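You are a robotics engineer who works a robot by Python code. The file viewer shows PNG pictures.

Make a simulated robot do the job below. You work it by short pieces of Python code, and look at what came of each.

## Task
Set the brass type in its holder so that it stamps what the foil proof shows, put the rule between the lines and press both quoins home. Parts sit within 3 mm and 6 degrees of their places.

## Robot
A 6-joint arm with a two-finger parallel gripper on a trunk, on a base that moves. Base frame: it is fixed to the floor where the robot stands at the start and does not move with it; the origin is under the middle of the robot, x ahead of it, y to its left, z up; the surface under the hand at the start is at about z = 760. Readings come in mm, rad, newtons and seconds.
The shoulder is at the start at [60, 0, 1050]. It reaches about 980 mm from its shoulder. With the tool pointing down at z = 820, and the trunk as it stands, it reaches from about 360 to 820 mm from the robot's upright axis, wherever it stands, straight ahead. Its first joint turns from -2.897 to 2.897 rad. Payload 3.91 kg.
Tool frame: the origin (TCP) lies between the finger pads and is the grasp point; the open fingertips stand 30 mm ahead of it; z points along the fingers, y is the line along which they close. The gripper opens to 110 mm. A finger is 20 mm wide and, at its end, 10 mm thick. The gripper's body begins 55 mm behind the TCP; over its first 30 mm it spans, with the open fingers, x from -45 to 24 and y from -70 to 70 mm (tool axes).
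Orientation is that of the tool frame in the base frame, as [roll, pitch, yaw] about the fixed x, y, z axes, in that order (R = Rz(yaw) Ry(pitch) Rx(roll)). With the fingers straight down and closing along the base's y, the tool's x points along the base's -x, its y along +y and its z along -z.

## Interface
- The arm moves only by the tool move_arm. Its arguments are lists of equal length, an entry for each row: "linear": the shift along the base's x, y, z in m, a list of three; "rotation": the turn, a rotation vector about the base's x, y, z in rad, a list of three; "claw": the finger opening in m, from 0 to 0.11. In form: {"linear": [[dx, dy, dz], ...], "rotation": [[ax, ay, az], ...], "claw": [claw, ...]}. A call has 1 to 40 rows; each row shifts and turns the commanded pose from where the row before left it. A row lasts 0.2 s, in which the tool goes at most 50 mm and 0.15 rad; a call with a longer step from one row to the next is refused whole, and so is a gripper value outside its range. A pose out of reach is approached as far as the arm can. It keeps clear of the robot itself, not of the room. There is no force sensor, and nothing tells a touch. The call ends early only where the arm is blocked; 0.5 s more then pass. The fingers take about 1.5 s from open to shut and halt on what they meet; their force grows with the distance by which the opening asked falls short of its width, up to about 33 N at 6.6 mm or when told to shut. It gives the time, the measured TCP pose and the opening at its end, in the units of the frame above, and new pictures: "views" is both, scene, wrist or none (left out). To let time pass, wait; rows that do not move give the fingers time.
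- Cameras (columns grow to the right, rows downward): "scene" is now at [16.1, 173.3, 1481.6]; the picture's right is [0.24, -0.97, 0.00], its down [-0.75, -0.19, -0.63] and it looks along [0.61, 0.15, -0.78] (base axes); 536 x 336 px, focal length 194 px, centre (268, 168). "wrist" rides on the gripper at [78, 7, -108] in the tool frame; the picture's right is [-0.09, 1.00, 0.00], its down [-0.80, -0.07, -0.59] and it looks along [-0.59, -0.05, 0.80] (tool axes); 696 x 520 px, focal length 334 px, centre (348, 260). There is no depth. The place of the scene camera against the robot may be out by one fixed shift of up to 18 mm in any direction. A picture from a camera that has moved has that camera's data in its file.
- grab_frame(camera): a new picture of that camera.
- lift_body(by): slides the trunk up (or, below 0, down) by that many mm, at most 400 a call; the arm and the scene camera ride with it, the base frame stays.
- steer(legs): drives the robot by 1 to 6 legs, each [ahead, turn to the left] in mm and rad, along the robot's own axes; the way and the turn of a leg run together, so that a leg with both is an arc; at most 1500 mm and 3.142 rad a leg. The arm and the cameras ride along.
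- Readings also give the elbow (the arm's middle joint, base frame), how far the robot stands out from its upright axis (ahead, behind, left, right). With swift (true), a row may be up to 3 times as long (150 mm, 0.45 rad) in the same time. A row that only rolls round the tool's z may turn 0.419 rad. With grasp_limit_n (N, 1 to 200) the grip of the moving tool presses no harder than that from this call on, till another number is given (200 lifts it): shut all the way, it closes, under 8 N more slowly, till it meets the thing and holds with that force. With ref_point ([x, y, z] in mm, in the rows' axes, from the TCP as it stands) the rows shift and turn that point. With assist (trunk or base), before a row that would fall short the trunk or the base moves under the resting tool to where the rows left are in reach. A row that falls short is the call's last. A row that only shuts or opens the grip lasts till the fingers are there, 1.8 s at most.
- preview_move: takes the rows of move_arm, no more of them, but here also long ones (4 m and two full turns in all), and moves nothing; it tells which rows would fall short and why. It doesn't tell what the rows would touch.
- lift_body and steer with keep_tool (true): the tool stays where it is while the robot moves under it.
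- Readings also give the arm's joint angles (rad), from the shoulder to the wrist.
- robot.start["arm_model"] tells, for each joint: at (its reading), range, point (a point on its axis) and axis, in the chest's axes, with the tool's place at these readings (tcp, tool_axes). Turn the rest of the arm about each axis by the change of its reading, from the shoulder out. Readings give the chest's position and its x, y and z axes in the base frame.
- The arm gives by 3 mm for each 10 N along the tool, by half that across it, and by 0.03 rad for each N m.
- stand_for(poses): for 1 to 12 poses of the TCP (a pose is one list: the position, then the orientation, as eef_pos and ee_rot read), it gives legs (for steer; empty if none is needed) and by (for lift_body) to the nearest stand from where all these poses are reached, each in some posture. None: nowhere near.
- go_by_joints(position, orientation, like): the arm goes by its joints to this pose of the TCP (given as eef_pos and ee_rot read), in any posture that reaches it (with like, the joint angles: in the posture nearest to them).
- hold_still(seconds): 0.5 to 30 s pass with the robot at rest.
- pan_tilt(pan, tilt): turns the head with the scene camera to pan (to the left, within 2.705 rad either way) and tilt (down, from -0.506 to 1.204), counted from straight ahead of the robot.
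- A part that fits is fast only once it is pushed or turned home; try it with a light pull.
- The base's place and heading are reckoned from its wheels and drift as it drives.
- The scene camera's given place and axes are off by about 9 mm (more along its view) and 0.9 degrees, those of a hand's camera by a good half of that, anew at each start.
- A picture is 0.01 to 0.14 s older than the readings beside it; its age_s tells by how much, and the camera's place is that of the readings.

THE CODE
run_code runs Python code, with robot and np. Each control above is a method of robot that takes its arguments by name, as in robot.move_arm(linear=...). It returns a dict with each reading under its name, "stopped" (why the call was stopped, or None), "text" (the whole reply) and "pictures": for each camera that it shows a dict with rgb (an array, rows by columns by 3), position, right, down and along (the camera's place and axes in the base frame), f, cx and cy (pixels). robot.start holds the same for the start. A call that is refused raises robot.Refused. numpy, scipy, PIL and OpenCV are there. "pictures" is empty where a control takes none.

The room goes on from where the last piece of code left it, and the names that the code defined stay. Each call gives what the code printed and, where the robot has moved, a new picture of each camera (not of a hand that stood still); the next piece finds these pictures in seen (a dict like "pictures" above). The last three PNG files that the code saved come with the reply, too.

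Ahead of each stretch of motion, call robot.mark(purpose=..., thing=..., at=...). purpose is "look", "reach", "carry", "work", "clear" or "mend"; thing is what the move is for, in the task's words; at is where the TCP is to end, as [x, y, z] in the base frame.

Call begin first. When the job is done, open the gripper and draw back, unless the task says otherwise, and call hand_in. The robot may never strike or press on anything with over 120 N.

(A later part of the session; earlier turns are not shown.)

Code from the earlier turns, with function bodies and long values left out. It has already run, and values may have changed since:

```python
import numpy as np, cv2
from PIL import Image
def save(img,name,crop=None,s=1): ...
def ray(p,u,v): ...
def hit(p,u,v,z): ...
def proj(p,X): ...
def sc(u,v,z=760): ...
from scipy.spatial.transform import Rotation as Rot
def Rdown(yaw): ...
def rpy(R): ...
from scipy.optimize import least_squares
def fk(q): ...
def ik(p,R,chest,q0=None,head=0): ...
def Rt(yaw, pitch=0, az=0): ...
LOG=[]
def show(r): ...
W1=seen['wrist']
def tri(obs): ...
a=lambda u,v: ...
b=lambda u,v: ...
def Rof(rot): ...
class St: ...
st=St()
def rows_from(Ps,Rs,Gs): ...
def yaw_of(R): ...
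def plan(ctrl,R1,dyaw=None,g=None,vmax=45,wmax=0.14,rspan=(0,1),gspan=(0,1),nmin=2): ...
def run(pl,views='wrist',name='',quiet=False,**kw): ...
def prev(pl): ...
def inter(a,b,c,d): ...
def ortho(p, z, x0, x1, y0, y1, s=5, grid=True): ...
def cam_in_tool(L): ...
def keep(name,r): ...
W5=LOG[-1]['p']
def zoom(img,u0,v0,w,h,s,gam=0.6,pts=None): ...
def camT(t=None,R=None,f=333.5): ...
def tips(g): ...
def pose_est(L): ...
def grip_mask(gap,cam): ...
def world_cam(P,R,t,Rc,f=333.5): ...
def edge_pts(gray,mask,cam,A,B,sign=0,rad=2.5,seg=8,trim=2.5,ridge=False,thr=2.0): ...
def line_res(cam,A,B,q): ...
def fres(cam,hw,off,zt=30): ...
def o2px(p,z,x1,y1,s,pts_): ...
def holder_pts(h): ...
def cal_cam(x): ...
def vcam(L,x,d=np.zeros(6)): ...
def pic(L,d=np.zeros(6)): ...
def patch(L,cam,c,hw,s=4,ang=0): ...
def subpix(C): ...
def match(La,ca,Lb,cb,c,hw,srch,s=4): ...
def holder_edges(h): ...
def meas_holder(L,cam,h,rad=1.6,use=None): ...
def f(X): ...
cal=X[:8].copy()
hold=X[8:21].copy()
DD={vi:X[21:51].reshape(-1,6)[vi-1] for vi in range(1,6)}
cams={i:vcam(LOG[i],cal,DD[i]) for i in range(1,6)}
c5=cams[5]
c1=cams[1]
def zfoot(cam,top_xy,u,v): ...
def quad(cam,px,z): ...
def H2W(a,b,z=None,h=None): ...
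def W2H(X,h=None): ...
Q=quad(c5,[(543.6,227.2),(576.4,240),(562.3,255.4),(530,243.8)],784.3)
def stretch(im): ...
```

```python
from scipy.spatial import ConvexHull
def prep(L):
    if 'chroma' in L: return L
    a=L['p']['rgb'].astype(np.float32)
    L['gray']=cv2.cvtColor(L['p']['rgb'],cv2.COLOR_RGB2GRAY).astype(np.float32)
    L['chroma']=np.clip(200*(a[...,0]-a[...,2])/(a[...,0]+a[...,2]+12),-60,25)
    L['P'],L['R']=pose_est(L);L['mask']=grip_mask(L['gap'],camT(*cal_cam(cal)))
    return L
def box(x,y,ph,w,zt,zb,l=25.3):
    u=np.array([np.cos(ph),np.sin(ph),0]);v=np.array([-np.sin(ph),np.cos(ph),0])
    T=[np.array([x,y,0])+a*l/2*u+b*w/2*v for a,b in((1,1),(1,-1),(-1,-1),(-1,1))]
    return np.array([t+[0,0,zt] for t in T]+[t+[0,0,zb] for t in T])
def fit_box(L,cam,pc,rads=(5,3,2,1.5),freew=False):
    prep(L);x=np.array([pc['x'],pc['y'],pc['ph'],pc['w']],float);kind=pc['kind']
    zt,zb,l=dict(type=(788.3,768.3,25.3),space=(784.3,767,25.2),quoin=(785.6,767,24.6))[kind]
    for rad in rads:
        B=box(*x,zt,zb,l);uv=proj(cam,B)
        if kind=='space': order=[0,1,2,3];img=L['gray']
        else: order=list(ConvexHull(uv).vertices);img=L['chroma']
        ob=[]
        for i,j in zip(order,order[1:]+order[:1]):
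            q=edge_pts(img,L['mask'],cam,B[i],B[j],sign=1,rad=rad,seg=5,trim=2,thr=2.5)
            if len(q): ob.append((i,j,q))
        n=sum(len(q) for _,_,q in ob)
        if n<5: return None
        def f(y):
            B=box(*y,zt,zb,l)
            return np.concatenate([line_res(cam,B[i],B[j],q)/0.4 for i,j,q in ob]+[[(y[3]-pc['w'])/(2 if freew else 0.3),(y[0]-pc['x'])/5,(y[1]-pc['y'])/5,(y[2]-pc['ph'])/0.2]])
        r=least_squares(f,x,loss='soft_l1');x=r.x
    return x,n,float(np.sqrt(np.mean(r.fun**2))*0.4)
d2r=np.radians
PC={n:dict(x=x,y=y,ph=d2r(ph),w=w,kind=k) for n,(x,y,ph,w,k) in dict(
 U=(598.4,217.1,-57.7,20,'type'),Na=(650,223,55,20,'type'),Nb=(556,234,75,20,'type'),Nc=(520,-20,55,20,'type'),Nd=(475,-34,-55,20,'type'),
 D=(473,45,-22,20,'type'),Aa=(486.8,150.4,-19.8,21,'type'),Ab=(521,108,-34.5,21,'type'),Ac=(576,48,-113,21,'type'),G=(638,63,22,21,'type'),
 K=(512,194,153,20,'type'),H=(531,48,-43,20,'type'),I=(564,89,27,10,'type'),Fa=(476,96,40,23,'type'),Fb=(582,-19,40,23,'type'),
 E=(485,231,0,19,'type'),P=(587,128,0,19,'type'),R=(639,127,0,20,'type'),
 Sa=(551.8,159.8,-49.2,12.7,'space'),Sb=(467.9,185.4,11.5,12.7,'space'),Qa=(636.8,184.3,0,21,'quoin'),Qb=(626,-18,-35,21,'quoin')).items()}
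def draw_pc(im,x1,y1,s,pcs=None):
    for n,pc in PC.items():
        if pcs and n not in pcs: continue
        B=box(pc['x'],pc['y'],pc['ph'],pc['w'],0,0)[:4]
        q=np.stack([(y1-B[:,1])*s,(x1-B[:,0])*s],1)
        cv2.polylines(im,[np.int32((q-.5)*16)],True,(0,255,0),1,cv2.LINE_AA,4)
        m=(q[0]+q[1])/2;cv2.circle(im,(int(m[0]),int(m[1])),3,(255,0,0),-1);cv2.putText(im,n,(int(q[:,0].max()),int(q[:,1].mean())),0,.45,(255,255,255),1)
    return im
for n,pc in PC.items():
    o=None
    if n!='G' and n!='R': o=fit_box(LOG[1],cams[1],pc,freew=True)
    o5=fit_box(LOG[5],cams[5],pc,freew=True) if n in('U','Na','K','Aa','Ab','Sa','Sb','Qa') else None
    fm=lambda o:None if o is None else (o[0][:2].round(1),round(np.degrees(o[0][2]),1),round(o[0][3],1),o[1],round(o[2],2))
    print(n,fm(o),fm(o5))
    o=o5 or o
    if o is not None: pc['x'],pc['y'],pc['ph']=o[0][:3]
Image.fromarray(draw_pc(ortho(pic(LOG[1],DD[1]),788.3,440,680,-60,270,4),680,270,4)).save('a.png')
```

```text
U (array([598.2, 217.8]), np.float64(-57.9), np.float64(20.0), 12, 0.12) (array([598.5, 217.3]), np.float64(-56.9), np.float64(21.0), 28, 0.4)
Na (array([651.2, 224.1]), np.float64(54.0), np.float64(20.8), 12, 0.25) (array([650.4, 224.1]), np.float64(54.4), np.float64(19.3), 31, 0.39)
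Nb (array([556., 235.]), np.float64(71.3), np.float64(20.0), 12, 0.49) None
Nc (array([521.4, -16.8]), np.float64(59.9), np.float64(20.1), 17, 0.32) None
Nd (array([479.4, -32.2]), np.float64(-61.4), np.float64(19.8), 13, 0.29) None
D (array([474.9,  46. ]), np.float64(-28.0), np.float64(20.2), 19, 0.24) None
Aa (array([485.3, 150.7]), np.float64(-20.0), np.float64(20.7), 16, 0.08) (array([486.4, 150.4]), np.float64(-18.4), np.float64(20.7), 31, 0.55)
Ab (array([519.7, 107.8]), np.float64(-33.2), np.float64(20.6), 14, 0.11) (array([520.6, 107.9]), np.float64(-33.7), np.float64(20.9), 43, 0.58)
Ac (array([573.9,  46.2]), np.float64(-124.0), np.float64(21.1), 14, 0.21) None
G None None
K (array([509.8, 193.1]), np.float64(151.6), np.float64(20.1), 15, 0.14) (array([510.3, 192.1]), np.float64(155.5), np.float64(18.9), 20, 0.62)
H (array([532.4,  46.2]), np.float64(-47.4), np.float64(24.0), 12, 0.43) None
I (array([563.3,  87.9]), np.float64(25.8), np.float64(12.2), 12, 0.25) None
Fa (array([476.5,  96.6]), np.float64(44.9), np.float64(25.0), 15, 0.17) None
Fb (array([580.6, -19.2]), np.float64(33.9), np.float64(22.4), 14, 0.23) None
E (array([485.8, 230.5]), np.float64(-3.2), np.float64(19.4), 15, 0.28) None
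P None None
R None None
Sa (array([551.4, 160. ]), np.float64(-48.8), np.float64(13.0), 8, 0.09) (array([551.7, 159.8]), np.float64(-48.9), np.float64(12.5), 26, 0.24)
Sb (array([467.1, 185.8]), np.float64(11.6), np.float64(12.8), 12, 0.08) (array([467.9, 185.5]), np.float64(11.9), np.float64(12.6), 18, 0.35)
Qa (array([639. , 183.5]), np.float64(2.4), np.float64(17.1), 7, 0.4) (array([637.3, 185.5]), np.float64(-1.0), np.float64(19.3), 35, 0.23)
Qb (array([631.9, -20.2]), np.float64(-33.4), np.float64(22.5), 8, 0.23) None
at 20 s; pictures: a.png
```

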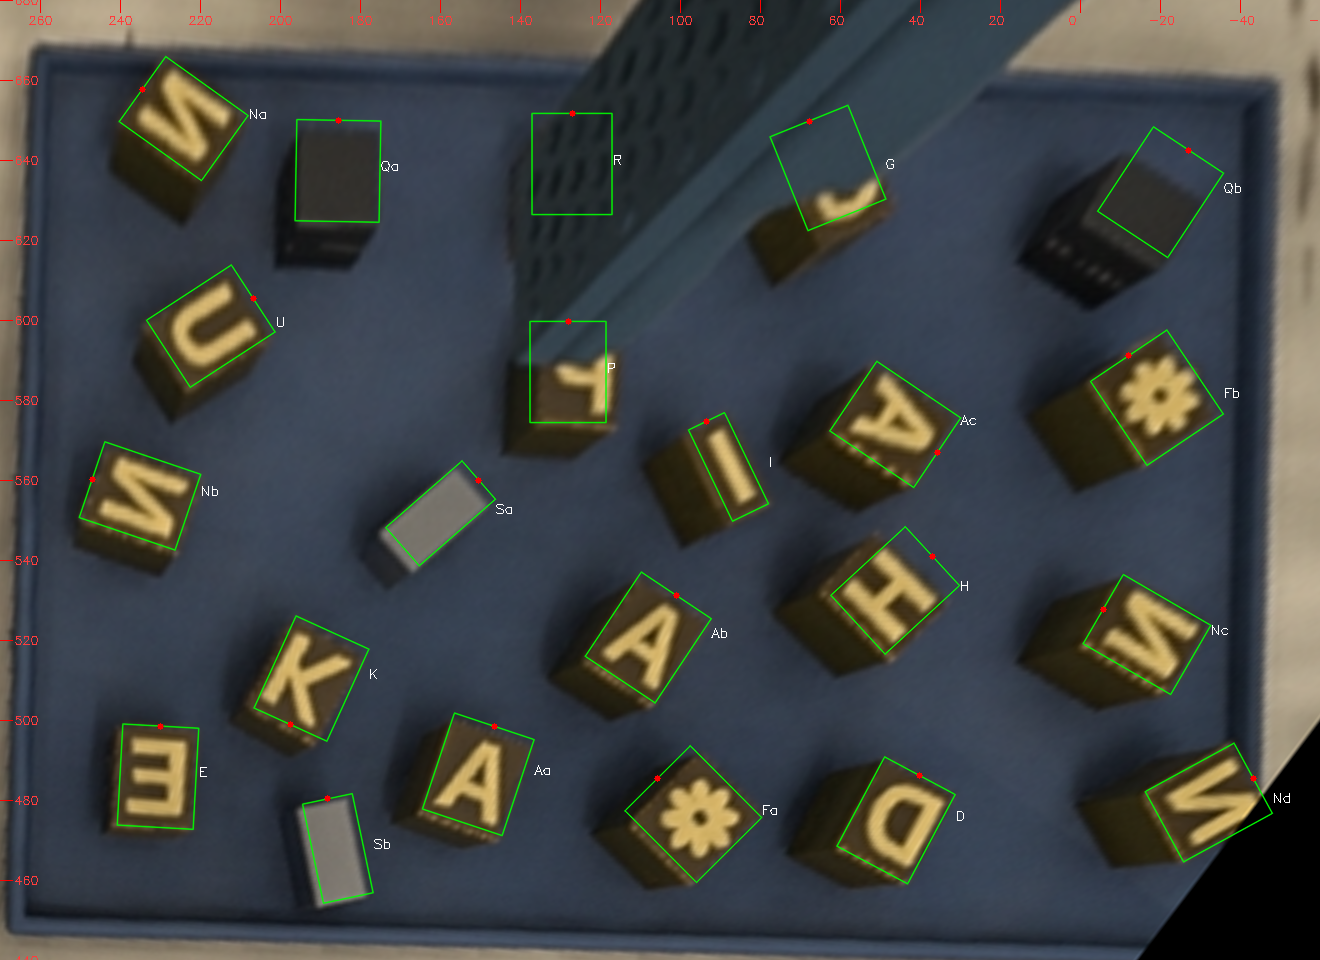

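```python
def grip_pose(pc,z,yaw=None):
    yaw=np.pi/2+pc['ph'] if yaw is None else yaw
    R=Rdown(yaw);off=max(0,11.5-pc['w']/2)
    return np.array([pc['x'],pc['y'],z])-off*R[:,0],R
PC['U'].update(x=598.4,y=217.1,ph=d2r(-57.7))
p,R=grip_pose(PC['U'],828)
robot.mark(purpose="reach",thing="the brass type U",at=[p[0],p[1],810.5])
r=run(plan([p],R,g=33,wmax=0.14),name='overU')
def look_piece(n,L=None,upd=True,freew=True,s=8,hw=32):
    L=prep(L or LOG[-1]);c=pic(L);pc=PC[n]
    o=fit_box(L,c,pc,freew=freew);print(n,'was',round(pc['x'],1),round(pc['y'],1),round(np.degrees(pc['ph']),1),'now',o[0][:2].round(2),round(np.degrees(o[0][2]),1),'w',round(o[0][3],1),o[1],round(o[2],2))
    if upd: pc['x'],pc['y'],pc['ph']=o[0][:3]
    zt=dict(type=788.3,space=784.3,quoin=785.6)[pc['kind']]
    x,y=round(pc['x']),round(pc['y'])
    return draw_pc(ortho(c,zt,x-hw,x+hw,y-hw,y+hw,s),x+hw,y+hw,s)
Image.fromarray(look_piece('U')).save('a.png')
L=LOG[-1];print((L['P']-st.p).round(2))
```

```text
overU t 22.9 pos [600.7, 218.7, 828.6] err [1.  0.8 0.6] rerr [-0.0041 -0.0002 -0.0021] gap 33.2 q [0.178, 0.646, 0.0, 2.026, -0.007, 0.469, -0.738] chest z 1049.9
U was 598.4 217.1 -57.7 now [598.2  216.74] -58.0 w 20.0 34 0.57
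[ 0.66 -0.49  0.37]
at 23 s; pictures: scene, wrist, a.png
```

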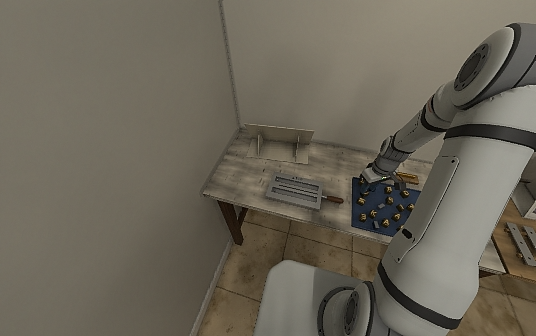

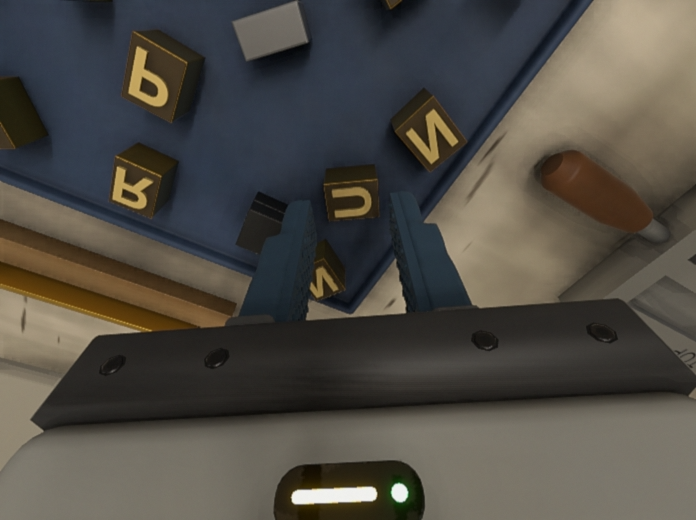

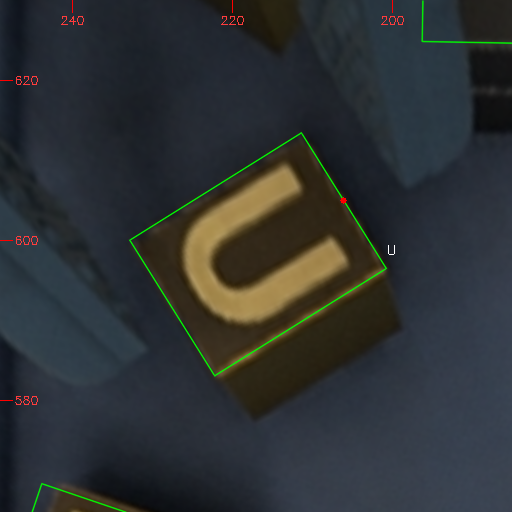

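```python
def arc(P1,R1,zA,zB,zc,dyaw=None,g=None,vmax=46,wmax=0.145,v0=9,v1=5,rs=(0.08,0.88),gat=0.15):
    """straight up to zA, a bow with control height zc, straight down from zB to P1"""
    P0=st.p;P1=np.array(P1,float);A=np.r_[P0[:2],max(zA,P0[2])];B=np.r_[P1[:2],max(zB,P1[2])]
    s=np.linspace(0,1,600)[:,None];C=[A,np.r_[A[:2],max(zc,A[2])],np.r_[B[:2],max(zc,B[2])],B]
    bez=(1-s)**3*C[0]+3*s*(1-s)**2*C[1]+3*s*s*(1-s)*C[2]+s**3*C[3]
    l=np.linspace(0,1,60)[:,None]
    Pp=np.vstack([P0+(A-P0)*l,bez,B+(P1-B)*l]);u=np.r_[np.zeros(60),s[:,0],np.ones(60)]
    w=np.clip((u-rs[0])/(rs[1]-rs[0]),0,1)
    y0=yaw_of(st.R);y1=yaw_of(R1);d=(y1-y0+np.pi)%(2*np.pi)-np.pi
    if dyaw is not None: d+=2*np.pi*np.round((dyaw-d)/(2*np.pi))
    L0=Rot.from_matrix(st.R@Rdown(y0).T).as_rotvec();L1=Rot.from_matrix(R1@Rdown(y1).T).as_rotvec()
    ds=np.linalg.norm(np.diff(Pp,axis=0),axis=1);S_=np.r_[0,np.cumsum(ds)]
    v=np.minimum(vmax,np.minimum(v0+0.7*S_,v1+0.55*(S_[-1]-S_)))
    cost=np.r_[0,np.cumsum(np.maximum(ds/v[1:],np.diff(w)*np.hypot(d,np.linalg.norm(L1-L0))/wmax)+1e-9)]
    N=int(np.ceil(cost[-1]));tt=np.arange(1,N+1)/N*cost[-1]
    Ps=[np.array([np.interp(t,cost,Pp[:,k]) for k in range(3)]) for t in tt];wi=np.interp(tt,cost,w);ui=np.interp(tt,cost,u)
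    Rs=[Rot.from_rotvec(L0+(L1-L0)*a).as_matrix()@Rdown(y0+d*a) for a in wi]
    Gs=[(g if (g is not None and a>=gat) else st.g) for a in ui]
    return Ps,Rs,Gs
def steps(pts_,R=None,g=None):
    R=st.R if R is None else R
    return [np.array(p,float) for p in pts_],[R]*len(pts_),[st.g if g is None else g]*len(pts_)
def join(*pls): return tuple(sum((list(p[k]) for p in pls),[]) for k in range(3))
def pick(n,z,force=20):
    pc=PC[n];L=prep(LOG[-1]);e=np.clip(L['P']-st.p,-1.5,1.5)*0.5
    y=np.pi/2+pc['ph'];y+=np.pi*np.round((yaw_of(st.R)-y)/np.pi)
    p,R=grip_pose(pc,z,y);p=p-e
    m=st.p+(p-st.p)*[1,1,0.45];m2=st.p+(p-st.p)*[1,1,0.85]
    r=run(join(steps([m,m2,p,p],R),steps([p],R,g=0)),name='grip'+n,grasp_limit_n=force)
    return r
r=pick('U',810.5)
Image.fromarray(zoom(LOG[-1]['p']['rgb'],300,175,110,90,8)).save('a.png')
```

```text
gripU t 24.7 pos [599.3, 217.8, 811.9] err [0.2 0.  1.6] rerr [-0.0033  0.0003 -0.0064] gap 24.7 q [0.178, 0.686, 0.0, 2.023, -0.007, 0.433, -0.731] chest z 1050.0
at 25 s; pictures: scene, wrist, a.png
```

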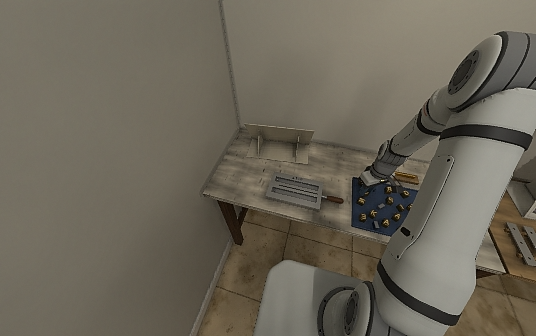

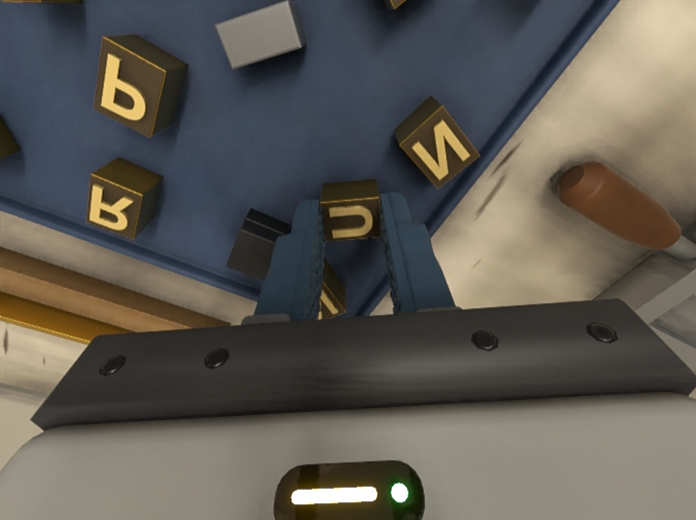

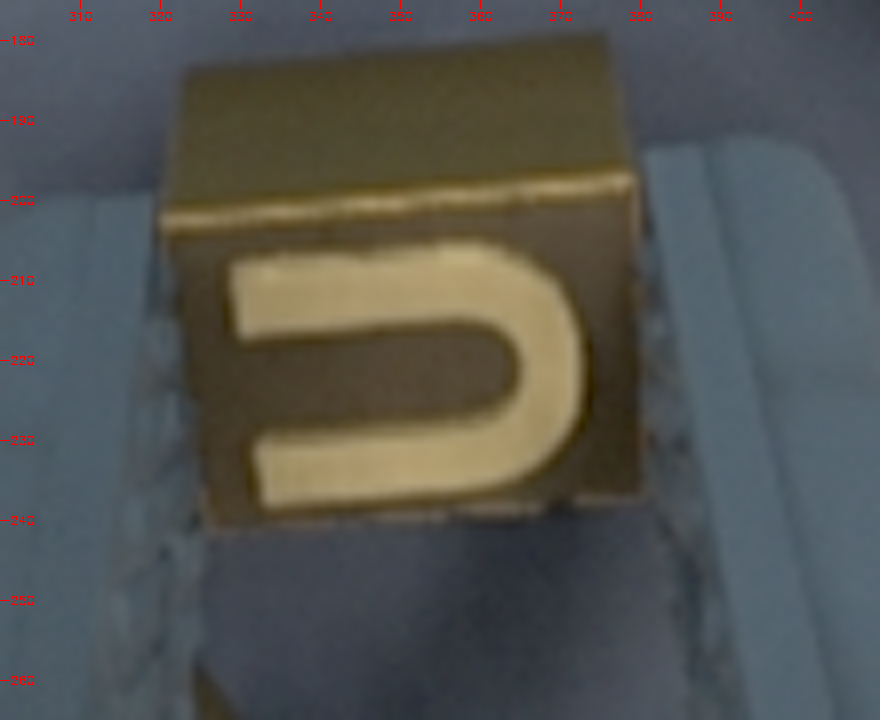

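```python
G0=prep(LOG[-1])
def place_R(h=None): return Rdown(np.pi/2+(hold if h is None else h)[2])
pU=H2W(28.04,15.5,832.5)
robot.mark(purpose="carry",thing="the brass type U to the far line of the holder",at=H2W(28.04,11.7,819).round(1).tolist())
pl=arc(pU,place_R(),838,842,868);print(len(pl[0]))
r=run(pl,name='hovU')
Image.fromarray(zoom(LOG[-1]['p']['rgb'],285,140,135,120,8)).save('a.png')
```

```text
11
hovU t 27.4 pos [572.7, 420.2, 832.8] err [-1.   1.1  0.3] rerr [-0.0019  0.0017 -0.0018] gap 24.7 q [-0.264, 0.611, 0.0, 2.087, -0.007, 0.445, -1.274] chest z 1050.0
at 27 s; pictures: scene, wrist, a.png
```

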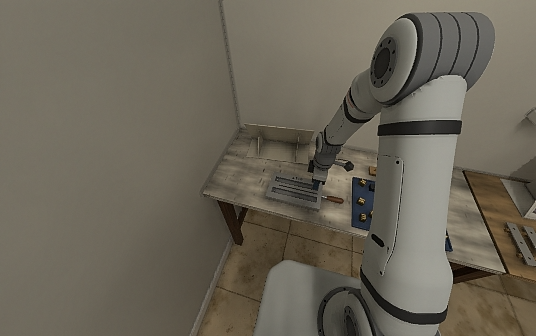

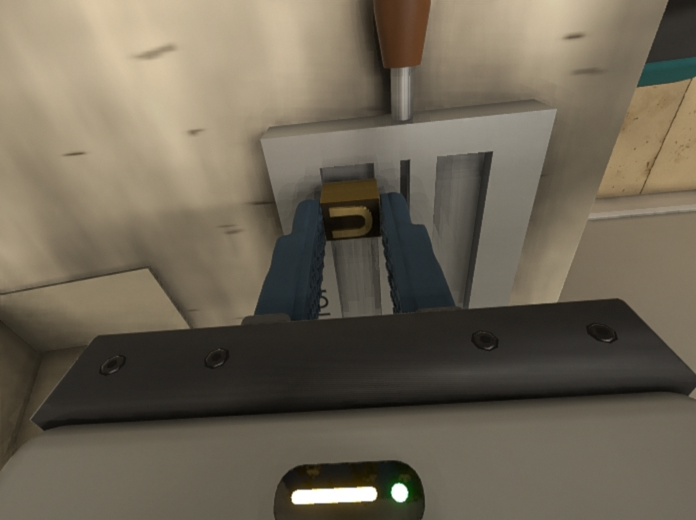

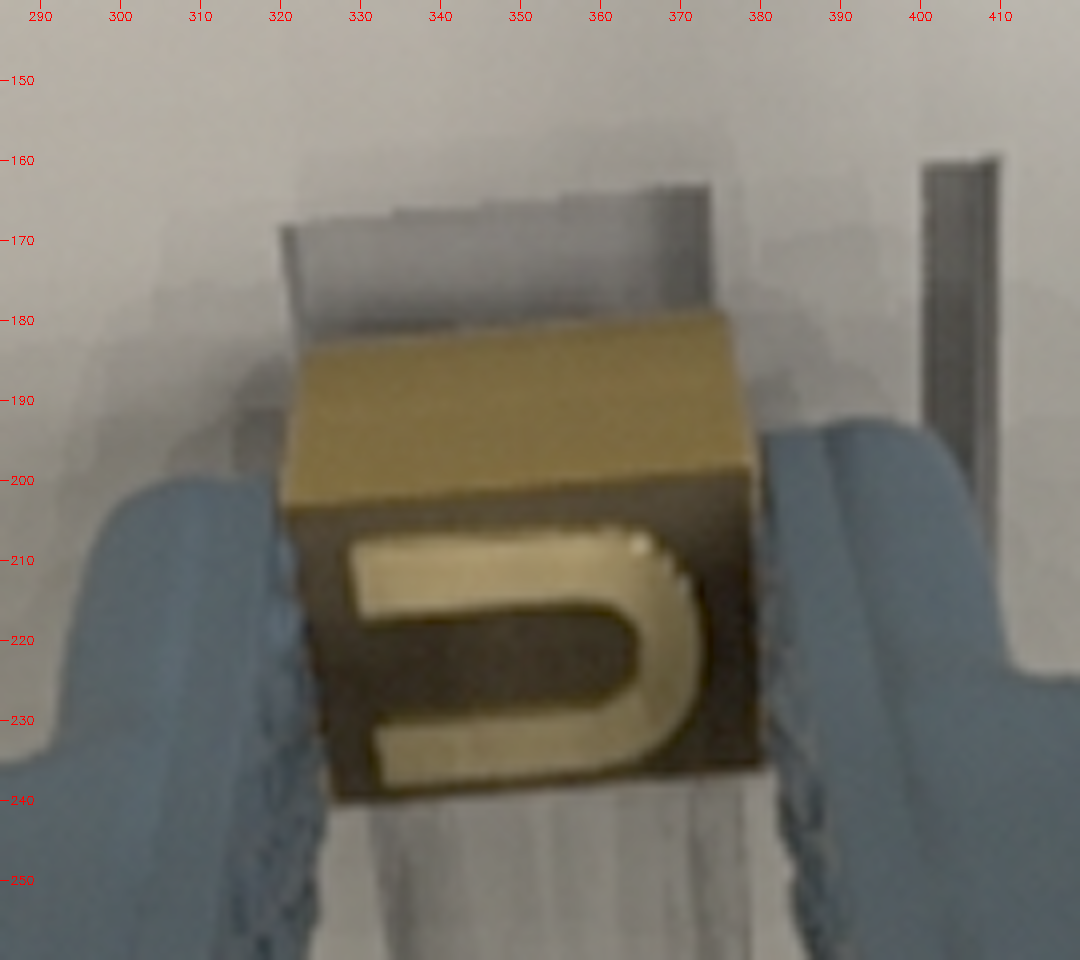

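```python
PLACED=[]   # (a, b centre, w, top z)
def hull_mask(m,cam,pts_,grow=5):
    t=np.zeros_like(m);cv2.fillConvexPoly(t,cv2.convexHull(np.int32(proj(cam,pts_))),1);return m|cv2.dilate(t,np.ones((grow,grow),np.uint8))
def locate(L,held_w=None,verbose=True,extra=None):
    """the tool's pose that makes the holder's edges fit this picture"""
    prep(L);d=np.zeros(6);M0=L['mask']
    for rad in (4,2,1.3):
        cam=vcam(L,cal,d);m=M0.copy()
        if held_w: m=hull_mask(m,camT(*cal_cam(cal)),[[x,y,z] for x in (12.5,11-held_w) for y in(-13,13) for z in (21,44)])
        for a,b_,w,zt in PLACED: m=hull_mask(m,cam,[H2W(a+sa*13,b_+sb*(w/2+.5),z) for sa in(-1,1) for sb in(-1,1) for z in (781,zt)])
        for e_ in (extra or []): m=hull_mask(m,cam,e_)
        m=hull_mask(m,cam,[H2W(sa*7,b_,z) for sa in(-1,1) for b_ in(-14,-40) for z in (765,780)])
        L['mask']=m;E=holder_edges(hold);ob=meas_holder(L,cam,hold,rad=rad);L['mask']=M0
        def f(d):
            c=vcam(L,cal,d)
            return np.concatenate([line_res(c,E[e][0],E[e][1],q)/(0.25*np.sqrt(max(1,len(q)/3))) for e,q in ob]+[d[:3]/0.6,d[3:]/0.0012])
        r=least_squares(f,d,loss='soft_l1',x_scale=[1,1,1,.01,.01,.01]);d=r.x
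    cam=vcam(L,cal,d);L['d']=d;L['EH']=ob
    P=L['P']+d[:3];R=Rot.from_rotvec(d[3:]).as_matrix()@L['R']
    if verbose:
        print('d',d[:3].round(2),d[3:].round(4),'res',[(e,len(q),round(float(np.median(line_res(cam,E[e][0],E[e][1],q))),1)) for e,q in ob])
        print('TCP in holder',W2H(P).round(2),'vs cmd',(W2H(P)-W2H(L['cmd'][0])).round(2),'rot vs place',Rot.from_matrix(R@place_R().T).as_rotvec().round(4))
    return P,R,cam
L=LOG[-1];P,R,cam=locate(L,20)
cT=camT(*cal_cam(cal))
zt=G0['P'][2]-788.3;print('zt',zt)
Q=quad(cT,[(319.8,201.5),(379.6,196.5),(380.3,236.8),(326,240.6)],zt)
print(Q.round(2),zfoot(cT,Q[0],322.8,183.6),zfoot(cT,Q[1],375.8,179))
```

```text
d [ 0.48 -0.01 -0.01] [-0.0004 -0.0006 -0.0004] res [(0, 6, 0.1), (1, 20, -0.0), (2, 15, 0.0), (4, 4, -0.1), (5, 4, -0.1), (6, 3, -0.2), (8, 1, -0.5), (9, 1, 0.1), (10, 1, -0.1), (12, 3, -0.1), (13, 4, 0.0), (14, 7, -0.1)]
TCP in holder [ 27.51  16.25 832.48] vs cmd [-0.53  0.75 -0.02] rot vs place [-0.0033  0.0013 -0.0028]
zt 22.652507620858614
  centre [ 2.24 -0.01 22.65] sides [25.11 19.86 24.67 19.62] angles [np.float64(90.4), np.float64(-178.7), np.float64(-89.1), np.float64(0.0)]
[[ 12.19 -12.46  22.65]
 [ 12.03  12.65  22.65]
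 [ -7.82  12.21  22.65]
 [ -7.43 -12.46  22.65]] [ 12.1201931  -12.21429001  41.28804947] [12.00175534 12.44551131 41.24696196]
at 27 s; pictures: none, as the robot has not moved
```

```python
a_=28.04+0.58
r=run(steps([H2W(a_,14.5,830.5),H2W(a_,14,827),H2W(a_,13.5,823.5),H2W(a_,13,820.5),H2W(a_,11.4,820.5),H2W(a_,11.3,818.5),H2W(a_,11.3,816.5)],Rot.from_rotvec([0.002,-0.001,0.002]).as_matrix()@place_R()),name='inU')
L=LOG[-1];P,R,cam=locate(L,20)
Image.fromarray(zoom(LOG[-1]['p']['rgb'],285,150,135,110,7)).save('a.png')
```

```text
inU t 29.0 pos [573.9, 416.5, 817.6] err [-0.2  1.6  1.1] rerr [-0.0039  0.0027 -0.0058] gap 24.7 q [-0.255, 0.644, 0.0, 2.086, -0.009, 0.414, -1.281] chest z 1050.0
d [ 0.38 -0.4  -0.02] [-0.0003 -0.0003  0.0006] res [(0, 4, 0.1), (1, 21, 0.0), (2, 12, 0.0), (4, 4, -0.1), (9, 1, -0.1), (12, 1, -0.2), (13, 4, 0.0), (14, 7, -0.1)]
TCP in holder [ 28.58  11.72 817.5 ] vs cmd [-0.04  0.42  1.  ] rot vs place [-0.0035  0.0021 -0.0036]
at 29 s; pictures: scene, wrist, a.png
```

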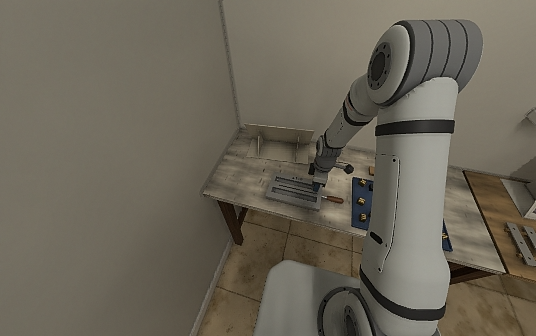

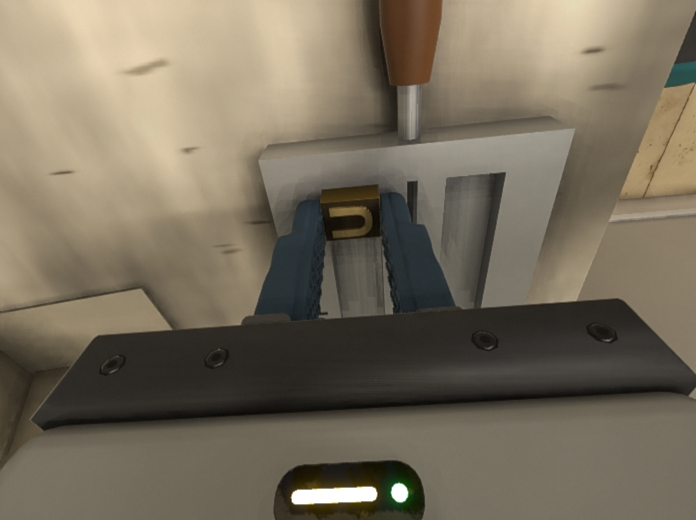

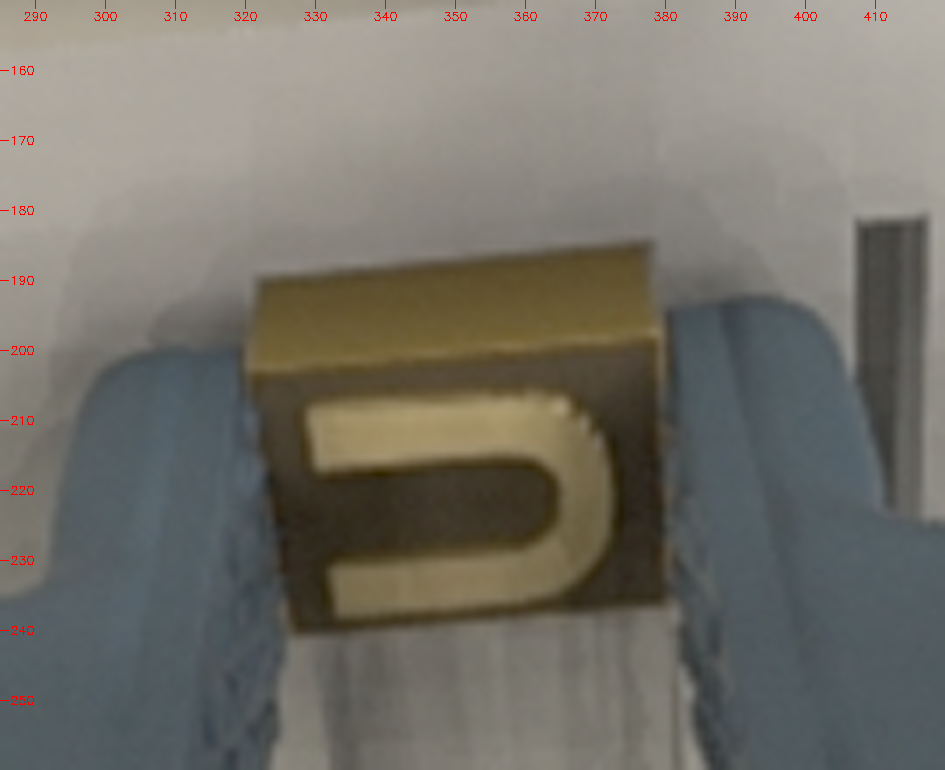

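```python
def poly_dist(A,B):
    def sd(p,a,b):
        t=np.clip((p-a)@(b-a)/((b-a)@(b-a)),0,1);return np.linalg.norm(p-a-t*(b-a))
    if cv2.intersectConvexConvex(np.float32(A),np.float32(B))[0]>0: return -1
    return min(min(sd(p,Y[i],Y[(i+1)%4]) for p in X_ for i in range(4)) for X_,Y in((A,B),(B,A)))
DONE=set(['U'])
def room(n,yaw,g=33,done=None):
    p,R=grip_pose(PC[n],800,yaw);out=[]
    for sy in(-1,1):
        F=np.array([(p+R@[x,sy*y,0])[:2] for x,y in((10,g/2),(10,g/2+11),(-10,g/2+11),(-10,g/2))])
        for m,pc in PC.items():
            if m!=n and m not in (done or DONE): out.append((round(poly_dist(F,box(pc['x'],pc['y'],pc['ph'],pc['w'],0,0)[:4,:2]),1),m))
    return sorted(out)[:2]
PC['Qa'].update(x=636.8,y=184.4,ph=0.0);PC['Qb'].update(x=627,y=-17.5);PC['H'].update(x=531,y=48)
dn=set(['U'])
for n in ['Na','D','Aa','Nb','G','Ab','Nc','Fa','Sa','Nd','I','K','Ac','H','Sb','Fb','Qa','Qb']:
    y=np.pi/2+PC[n]['ph'];y=(y+np.pi)%(2*np.pi)-np.pi;y2=(y+2*np.pi)%(2*np.pi)-np.pi
    p,R=grip_pose(PC[n],811,y)
    q1=-np.arctan2(p[1]-305,p[0]-135)
    print(n,round(np.degrees(y)),'q7',round(-q1-y,2),room(n,y,done=dn),'| alt',round(np.degrees(y2)),round(-q1-y2,2),room(n,y2,done=dn));dn.add(n)
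```

```text
Na 144 q7 -2.67 [(np.float64(1.9), 'Qa'), (np.float64(41.5), 'Qa')] | alt -36 0.47 [(np.float64(0.1), 'Qa'), (np.float64(41.0), 'Qa')]
D 62 q7 -1.73 [(np.float64(12.8), 'H'), (np.float64(18.5), 'Fa')] | alt -118 1.41 [(np.float64(15.5), 'H'), (np.float64(21.5), 'Fa')]
Aa 72 q7 -1.66 [(np.float64(8.4), 'Sb'), (np.float64(11.4), 'Ab')] | alt -108 1.48 [(np.float64(10.2), 'Sb'), (np.float64(10.3), 'Ab')]
Nb 161 q7 -2.98 [(np.float64(19.6), 'K'), (np.float64(33.5), 'Sa')] | alt -19 0.16 [(np.float64(20.5), 'K'), (np.float64(33.2), 'Sa')]
G 112 q7 -2.4 [(np.float64(21.9), 'Ac'), (np.float64(34.4), 'R')] | alt -68 0.74 [(np.float64(21.9), 'Ac'), (np.float64(36.4), 'R')]
Ab 56 q7 -1.45 [(np.float64(8.4), 'I'), (np.float64(12.3), 'Fa')] | alt -124 1.69 [(np.float64(8.4), 'I'), (np.float64(10.4), 'Fa')]
Nc 150 q7 -3.31 [(np.float64(4.8), 'Nd'), (np.float64(20.4), 'H')] | alt -30 -0.17 [(np.float64(6.4), 'Nd'), (np.float64(21.1), 'H')]
Fa 135 q7 -2.9 [(np.float64(50.7), 'H'), (np.float64(51.2), 'H')] | alt -45 0.24 [(np.float64(50.7), 'H'), (np.float64(51.2), 'H')]
Sa 41 q7 -1.04 [(np.float64(4.2), 'P'), (np.float64(11.3), 'K')] | alt -139 2.1 [(np.float64(4.2), 'P'), (np.float64(8.4), 'K')]
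Nd 29 q7 -1.27 [(np.float64(64.5), 'H'), (np.float64(69.9), 'Fb')] | alt -151 1.87 [(np.float64(67.4), 'H'), (np.float64(72.9), 'Fb')]
I 116 q7 -2.48 [(np.float64(3.8), 'P'), (np.float64(13.4), 'H')] | alt -64 0.66 [(np.float64(9.6), 'H'), (np.float64(15.5), 'P')]
K -115 q7 1.7 [(np.float64(1.3), 'Sb'), (np.float64(9.5), 'E')] | alt 65 -1.44 [(np.float64(3.2), 'Sb'), (np.float64(6.7), 'E')]
Ac -34 q7 0.06 [(np.float64(13.0), 'H'), (np.float64(26.0), 'Fb')] | alt 146 -3.08 [(np.float64(11.0), 'H'), (np.float64(27.8), 'Fb')]
H 43 q7 -1.32 [(np.float64(43.5), 'Fb'), (np.float64(68.1), 'P')] | alt -137 1.82 [(np.float64(43.0), 'Fb'), (np.float64(71.1), 'P')]
Sb 102 q7 -2.11 [(np.float64(14.6), 'E'), (np.float64(34.5), 'E')] | alt -78 1.03 [(np.float64(24.6), 'E'), (np.float64(41.2), 'E')]
Fb 124 q7 -2.79 [(np.float64(5.3), 'Qb'), (np.float64(42.0), 'Qb')] | alt -56 0.35 [(np.float64(5.3), 'Qb'), (np.float64(42.0), 'Qb')]
Qa 90 q7 -1.8 [(np.float64(38.4), 'R'), (np.float64(38.9), 'R')] | alt -90 1.34 [(np.float64(36.4), 'R'), (np.float64(36.9), 'R')]
Qb 57 q7 -1.57 [(np.float64(111.4), 'R'), (np.float64(112.2), 'P')] | alt -123 1.58 [(np.float64(113.2), 'R'), (np.float64(113.7), 'P')]
at 29 s; pictures: none, as the robot has not moved
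```

```python
def release(n,g=33):
    robot.mark(purpose="clear",thing=n,at=(st.p+[0,0,18]).round(1).tolist())
    return run(steps([st.p],g=g),name='rel',quiet=True)
def goto(n,yawdeg,label,g=33,z=828,zg=810.5,zA=834,zc=860):
    pc=PC[n];y=np.pi/2+pc['ph'];y+=np.pi*np.round((d2r(yawdeg)-y)/np.pi)
    p,R=grip_pose(pc,z,y)
    robot.mark(purpose="reach",thing=label,at=[round(p[0],1),round(p[1],1),zg])
    r=run(arc(p,R,zA,z+3,zc,dyaw=y-yaw_of(st.R),g=g,v0=10,v1=12,gat=0.3),name='over'+n)
    return r
release("the brass type U")
LU=LOG[-1];P,R,cam=locate(LU,20)
a1=zoom(LU['p']['rgb'],300,170,100,85,6)
PLACED.append((28.04,10,20,795))
goto('Na',144,"the brass type N",g=31)
a2=look_piece('Na',hw=32,s=8)
Image.fromarray(np.hstack([a1,a2[:510]])).save('a.png')
```

```text
d [-0.1  -0.22  0.13] [-0.0003  0.0001 -0.0003] res [(0, 4, 0.0), (1, 17, 0.0), (2, 12, 0.0), (4, 4, -0.1), (6, 4, -0.1), (9, 1, -0.1), (12, 1, -0.3), (13, 4, -0.0), (14, 6, -0.1)]
TCP in holder [ 28.86  11.98 816.18] vs cmd [ 0.24  0.68 -0.32] rot vs place [ 0.005   0.004  -0.0032]
overNa t 32.4 pos [648.9, 226.4, 828.4] err [-0.2  1.4  0.4] rerr [-0.0009 -0.0006 -0.0017] gap 30.7 q [0.147, 0.716, 0.0, 1.866, 0.0, 0.559, -2.672] chest z 1050.0
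Na was 650.4 224.1 54.4 now [651.72 224.32] 53.9 w 20.2 33 0.39
at 32 s; pictures: scene, wrist, a.png
```

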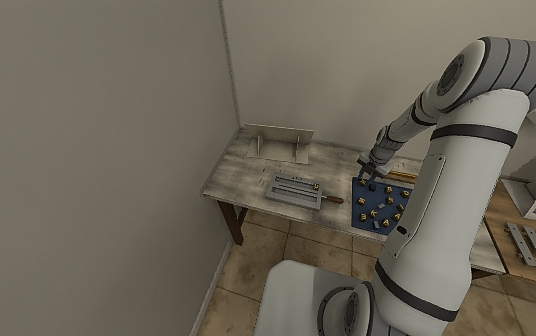

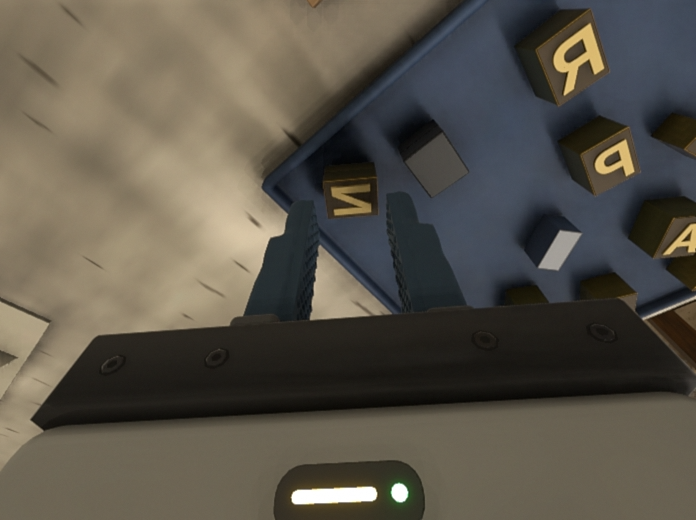

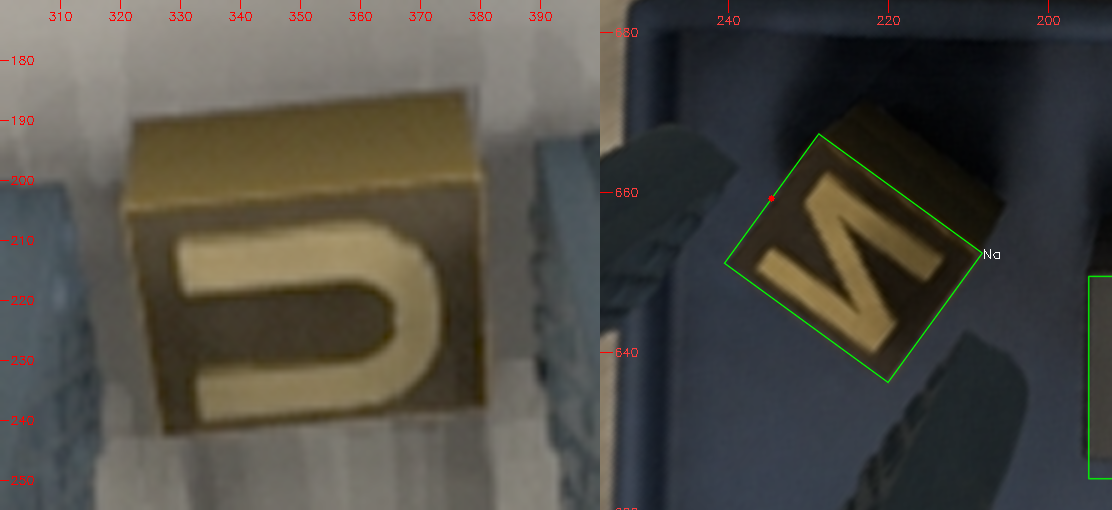

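```python
camU=vcam(LU,cal,LU['d'])
print([W2H(hit(camU,u,v,794.9)).round(2) for u,v in [(320.5,204.3),(380.5,199),(381.3,238),(327,242.6)]])
ZT=dict(type=788.3,space=784.3,quoin=785.6);VIS=dict(type=18.6,space=16.5,quoin=18)
def inhand(L,n,zt,x0=11.7):
    """tool x of the near face, from the far top edge, the near top edge and the near lower edge"""
    prep(L);pc=PC[n];w=pc['w'];out=[]
    for x,z,img,sg in ((x0-w,zt,L['gray'],0),(x0,zt,L['gray'],0),(x0,zt+VIS[pc['kind']],L['gray'],0)):
        q=edge_pts(img,None,cT,[x,-10,z],[x,10,z],sign=sg,rad=3.5,seg=10,trim=1)
        out.append(np.median([ (lambda d:(cT['position']+d*(z-cT['position'][2])/d[2])[0])(ray(cT,*p)) for p in q])-x+x0 if len(q) else np.nan)
    return np.array(out)
def carry(n,a,bc,label,gap=4.0,zh=829.5):
    pc=PC[n];off=max(0,11.5-pc['w']/2)
    robot.mark(purpose="carry",thing=label,at=H2W(a,bc+off,817).round(1).tolist())
    y1=np.pi/2+hold[2]
    r=run(arc(H2W(a+0.3,bc+off+gap-0.6,zh),place_R(),836,850,872,dyaw=y1-pc.get('yawpick',yaw_of(st.R))),name='hov'+n)
    return r
r=pick('Na',810.3);G0=prep(LOG[-1]);zt=0.5*(G0['P'][2]+st.p[2]+0.4)-788.3;DONE.add('Na')
print('zt',zt,inhand(G0,'Na',zt))
assert 23<r['finger_gap']<26.5
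carry('Na',28.04,30,"the brass type N to the far line of the holder")
L=LOG[-1];P,R,cam=locate(L,20);print(inhand(L,'Na',zt), 'U check',inhand(LOG[8],'U',22.65))
Image.fromarray(zoom(L['p']['rgb'],290,125,125,130,6)).save('a.png')
```

```text
[array([ 40.89,   0.44, 794.9 ]), array([ 15.85,   0.59, 794.9 ]), array([ 16.24,  19.8 , 794.9 ]), array([ 40.77,  19.7 , 794.9 ])]
gripNa t 34.0 pos [650.5, 225.4, 811.3] err [-0.   0.9  1.5] rerr [-0.0005  0.0003 -0.0022] gap 25.0 q [0.148, 0.754, 0.0, 1.857, 0.0, 0.529, -2.663] chest z 1049.9
zt 22.264632440464197 [        nan 11.19589727 12.48175035]
hovNa t 36.8 pos [574.4, 438.7, 830.7] err [-0.2  0.2  1.2] rerr [ 0.      0.0006 -0.0018] gap 24.9 q [-0.302, 0.627, 0.0, 2.068, -0.002, 0.447, -1.241] chest z 1049.9
d [-0.02  0.2  -0.74] [-0.0001 -0.0003 -0.0003] res [(0, 9, -0.0), (1, 23, 0.1), (2, 18, -0.0), (4, 4, -0.1), (6, 1, -0.2), (8, 5, -0.2), (9, 1, -0.2), (10, 5, -0.3), (12, 6, -0.2), (13, 4, -0.1), (14, 11, -0.1)]
TCP in holder [ 28.62  35.65 829.13] vs cmd [ 0.28  0.75 -0.37] rot vs place [-0.0012 -0.0006 -0.0025]
[12.23758212 11.30968397 12.18989453] U check [12.23901696 11.28569645 12.3857181 ]
at 37 s; pictures: scene, wrist, a.png
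```

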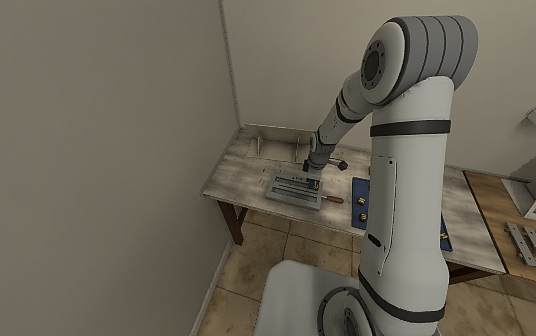

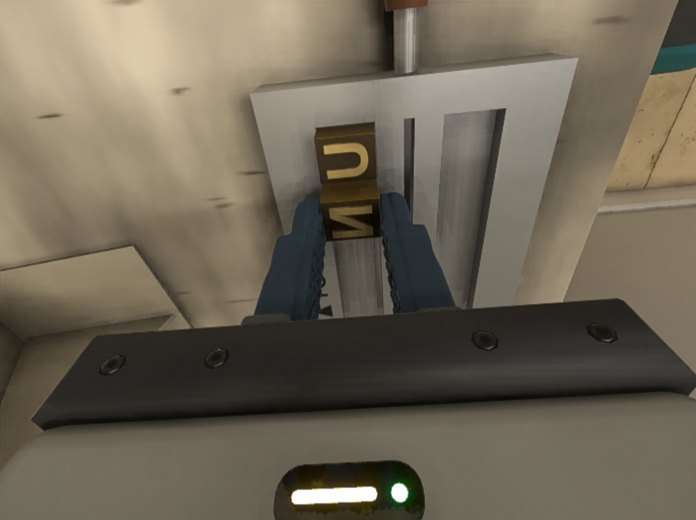

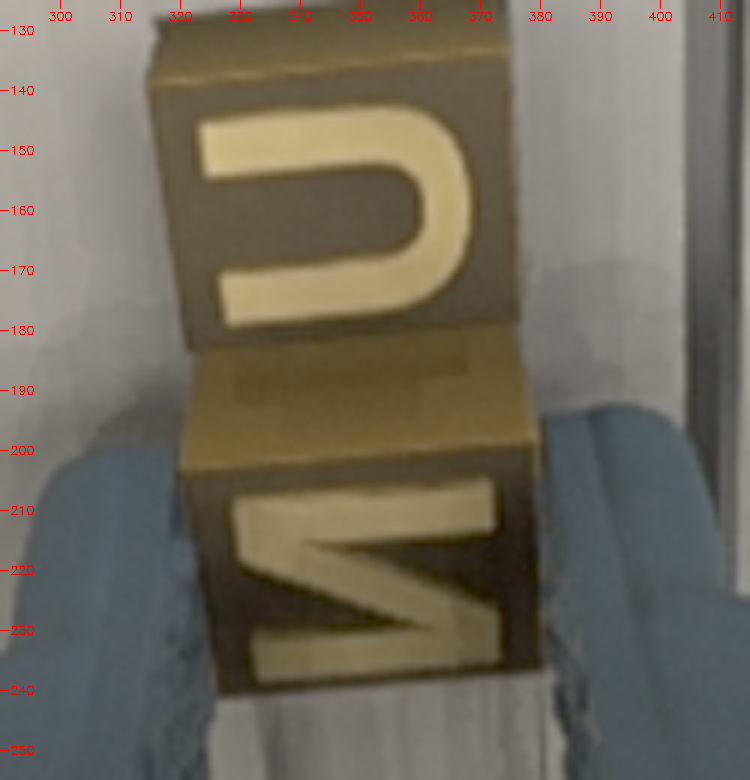

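```python
def left_face(L,cam,a,bguess,z):
    A,B=H2W(a+9,bguess,z),H2W(a-9,bguess,z)
    q=edge_pts(L['gray'],None,cam,A,B,sign=0,rad=3,seg=9,trim=1)
    return np.median([W2H(hit(cam,*p,z))[1] for p in q]) if len(q) else np.nan
END={1:left_face(LU,camU,28.04,19.8,794.9)};print(END)
AC={1:28.04,2:-28.04}
RC=Rot.from_rotvec([0.001,-0.001,0.0025]).as_matrix()
def insert(n,line,P,xn,zt,top=794.9,over=0.25):
    a=AC[line];e=W2H(P)-W2H(st.p)
    ac=a-0.1-0.5*(e[0]-0.1)
    b1=END[line]+xn-over-0.55
    z1=top+zt-0.4
    b0=W2H(st.p)[1];z0=st.p[2]
    bm=max(b1+2.2,b0-1.5)
    pts_=[H2W(ac,b0,z0-2),H2W(ac,(b0+bm)/2,z0-0.45*(z0-z1)),H2W(ac,bm,z0-0.75*(z0-z1)),H2W(ac,b1+1.0,z1+1.3),H2W(ac,b1,z1+1.0),H2W(ac,b1,z1)]
    r=run(steps(pts_,RC@place_R()),name='in'+n,quiet=True)
    L=LOG[-1];P,R,cam=locate(L,PC[n]['w'],verbose=False)
    hp=W2H(P);ih=inhand(L,n,zt)
    print('in: TCP',hp.round(2),'vs cmd',(hp-W2H(st.p)).round(2),'rot',Rot.from_matrix(R@place_R().T).as_rotvec().round(4),'top z',round(hp[2]-zt,2),'right face b',round(hp[1]-xn,2),'prev end',round(END[line],2),'inhand',ih.round(2),'gap',r['finger_gap'])
    return hp,ih
hp,ih=insert('Na',1,P,12.1,zt)
Image.fromarray(zoom(LOG[-1]['p']['rgb'],290,135,125,120,5)).save('a.png')
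```

```text
{1: np.float64(18.62386166676074)}
in: TCP [ 28.2   31.06 817.38] vs cmd [0.35 1.14 0.62] rot [-0.0002 -0.0013 -0.0018] top z 795.12 right face b 18.96 prev end 18.62 inhand [12.24 11.22 11.06] gap 24.9
at 38 s; pictures: scene, wrist, a.png
```

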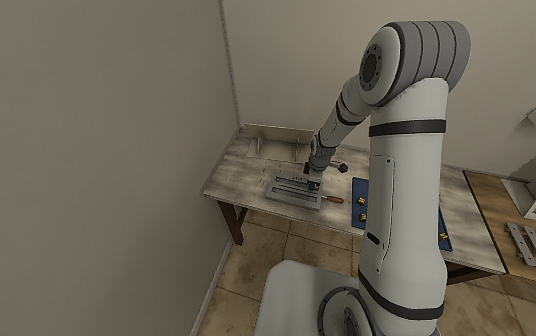

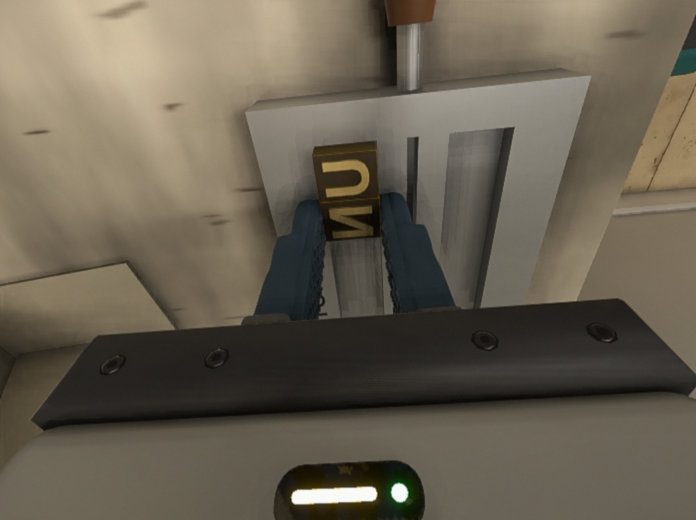

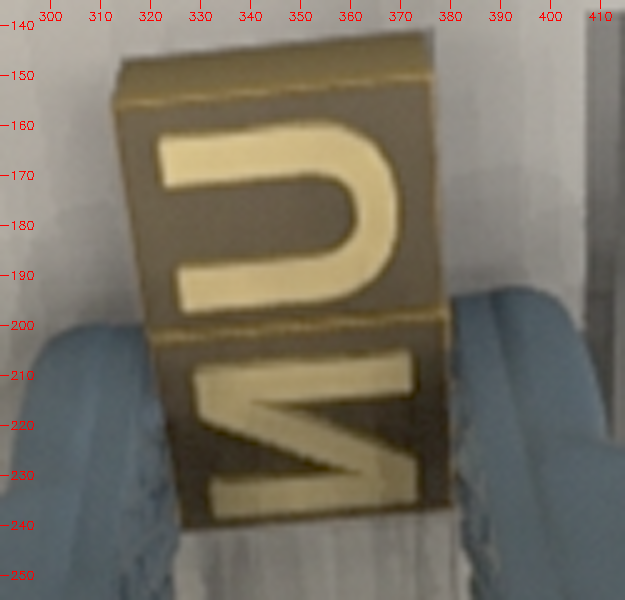

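```python
def left_face(L,cam,a,bguess,z,rad=3):
    q=edge_pts(L['gray'],None,cam,H2W(a+9,bguess,z),H2W(a-9,bguess,z),sign=1,rad=rad,seg=9,trim=1)
    return np.median([W2H(hit(cam,*p,z))[1] for p in q]) if len(q) else np.nan
print('U end',left_face(LU,camU,28.04,19.8,794.9))
def finish(n,line,label,top=794.9,g=33):
    release(label,g)
    L=LOG[-1];P,R,cam=locate(L,PC[n]['w'],verbose=False);w=PC[n]['w']
    e=left_face(L,cam,AC[line],END[line]+w-0.2,top);print(n,'left face',round(e,2),'advance',round(e-END[line],2),'TCP',W2H(P).round(2))
    if not abs(e-END[line]-w)<1.5: print('!! odd');e=END[line]+w
    PLACED.append((AC[line],e-w/2,w,top));END[line]=e
    x,y,_=H2W(AC[line],e-20);x=round(x);y=round(y)
    c=dict(cam,rgb=L['p']['rgb']);return ortho(c,top,x-20,x+20,y-35,y+35,8)
END[1]=19.8
a1=finish('Na',1,"the brass type N")
goto('D',62,"the brass type D")
a2=look_piece('D',hw=20,s=8)
Image.fromarray(np.hstack([a1,a2])).save('a.png')
```

```text
U end 19.85368454854164
Na left face 38.47 advance 18.67 TCP [ 27.47  30.77 816.94]
overD t 41.8 pos [476.6, 48.8, 828.8] err [1.  1.5 0.8] rerr [0.0012 0.0023 0.0023] gap 33.0 q [0.641, 0.586, 0.0, 2.171, 0.003, 0.387, -1.735] chest z 1050.0
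D was 474.9 46.0 -28.0 now [474.61  43.98] -28.0 w 20.0 32 0.45
at 42 s; pictures: scene, wrist, a.png
```

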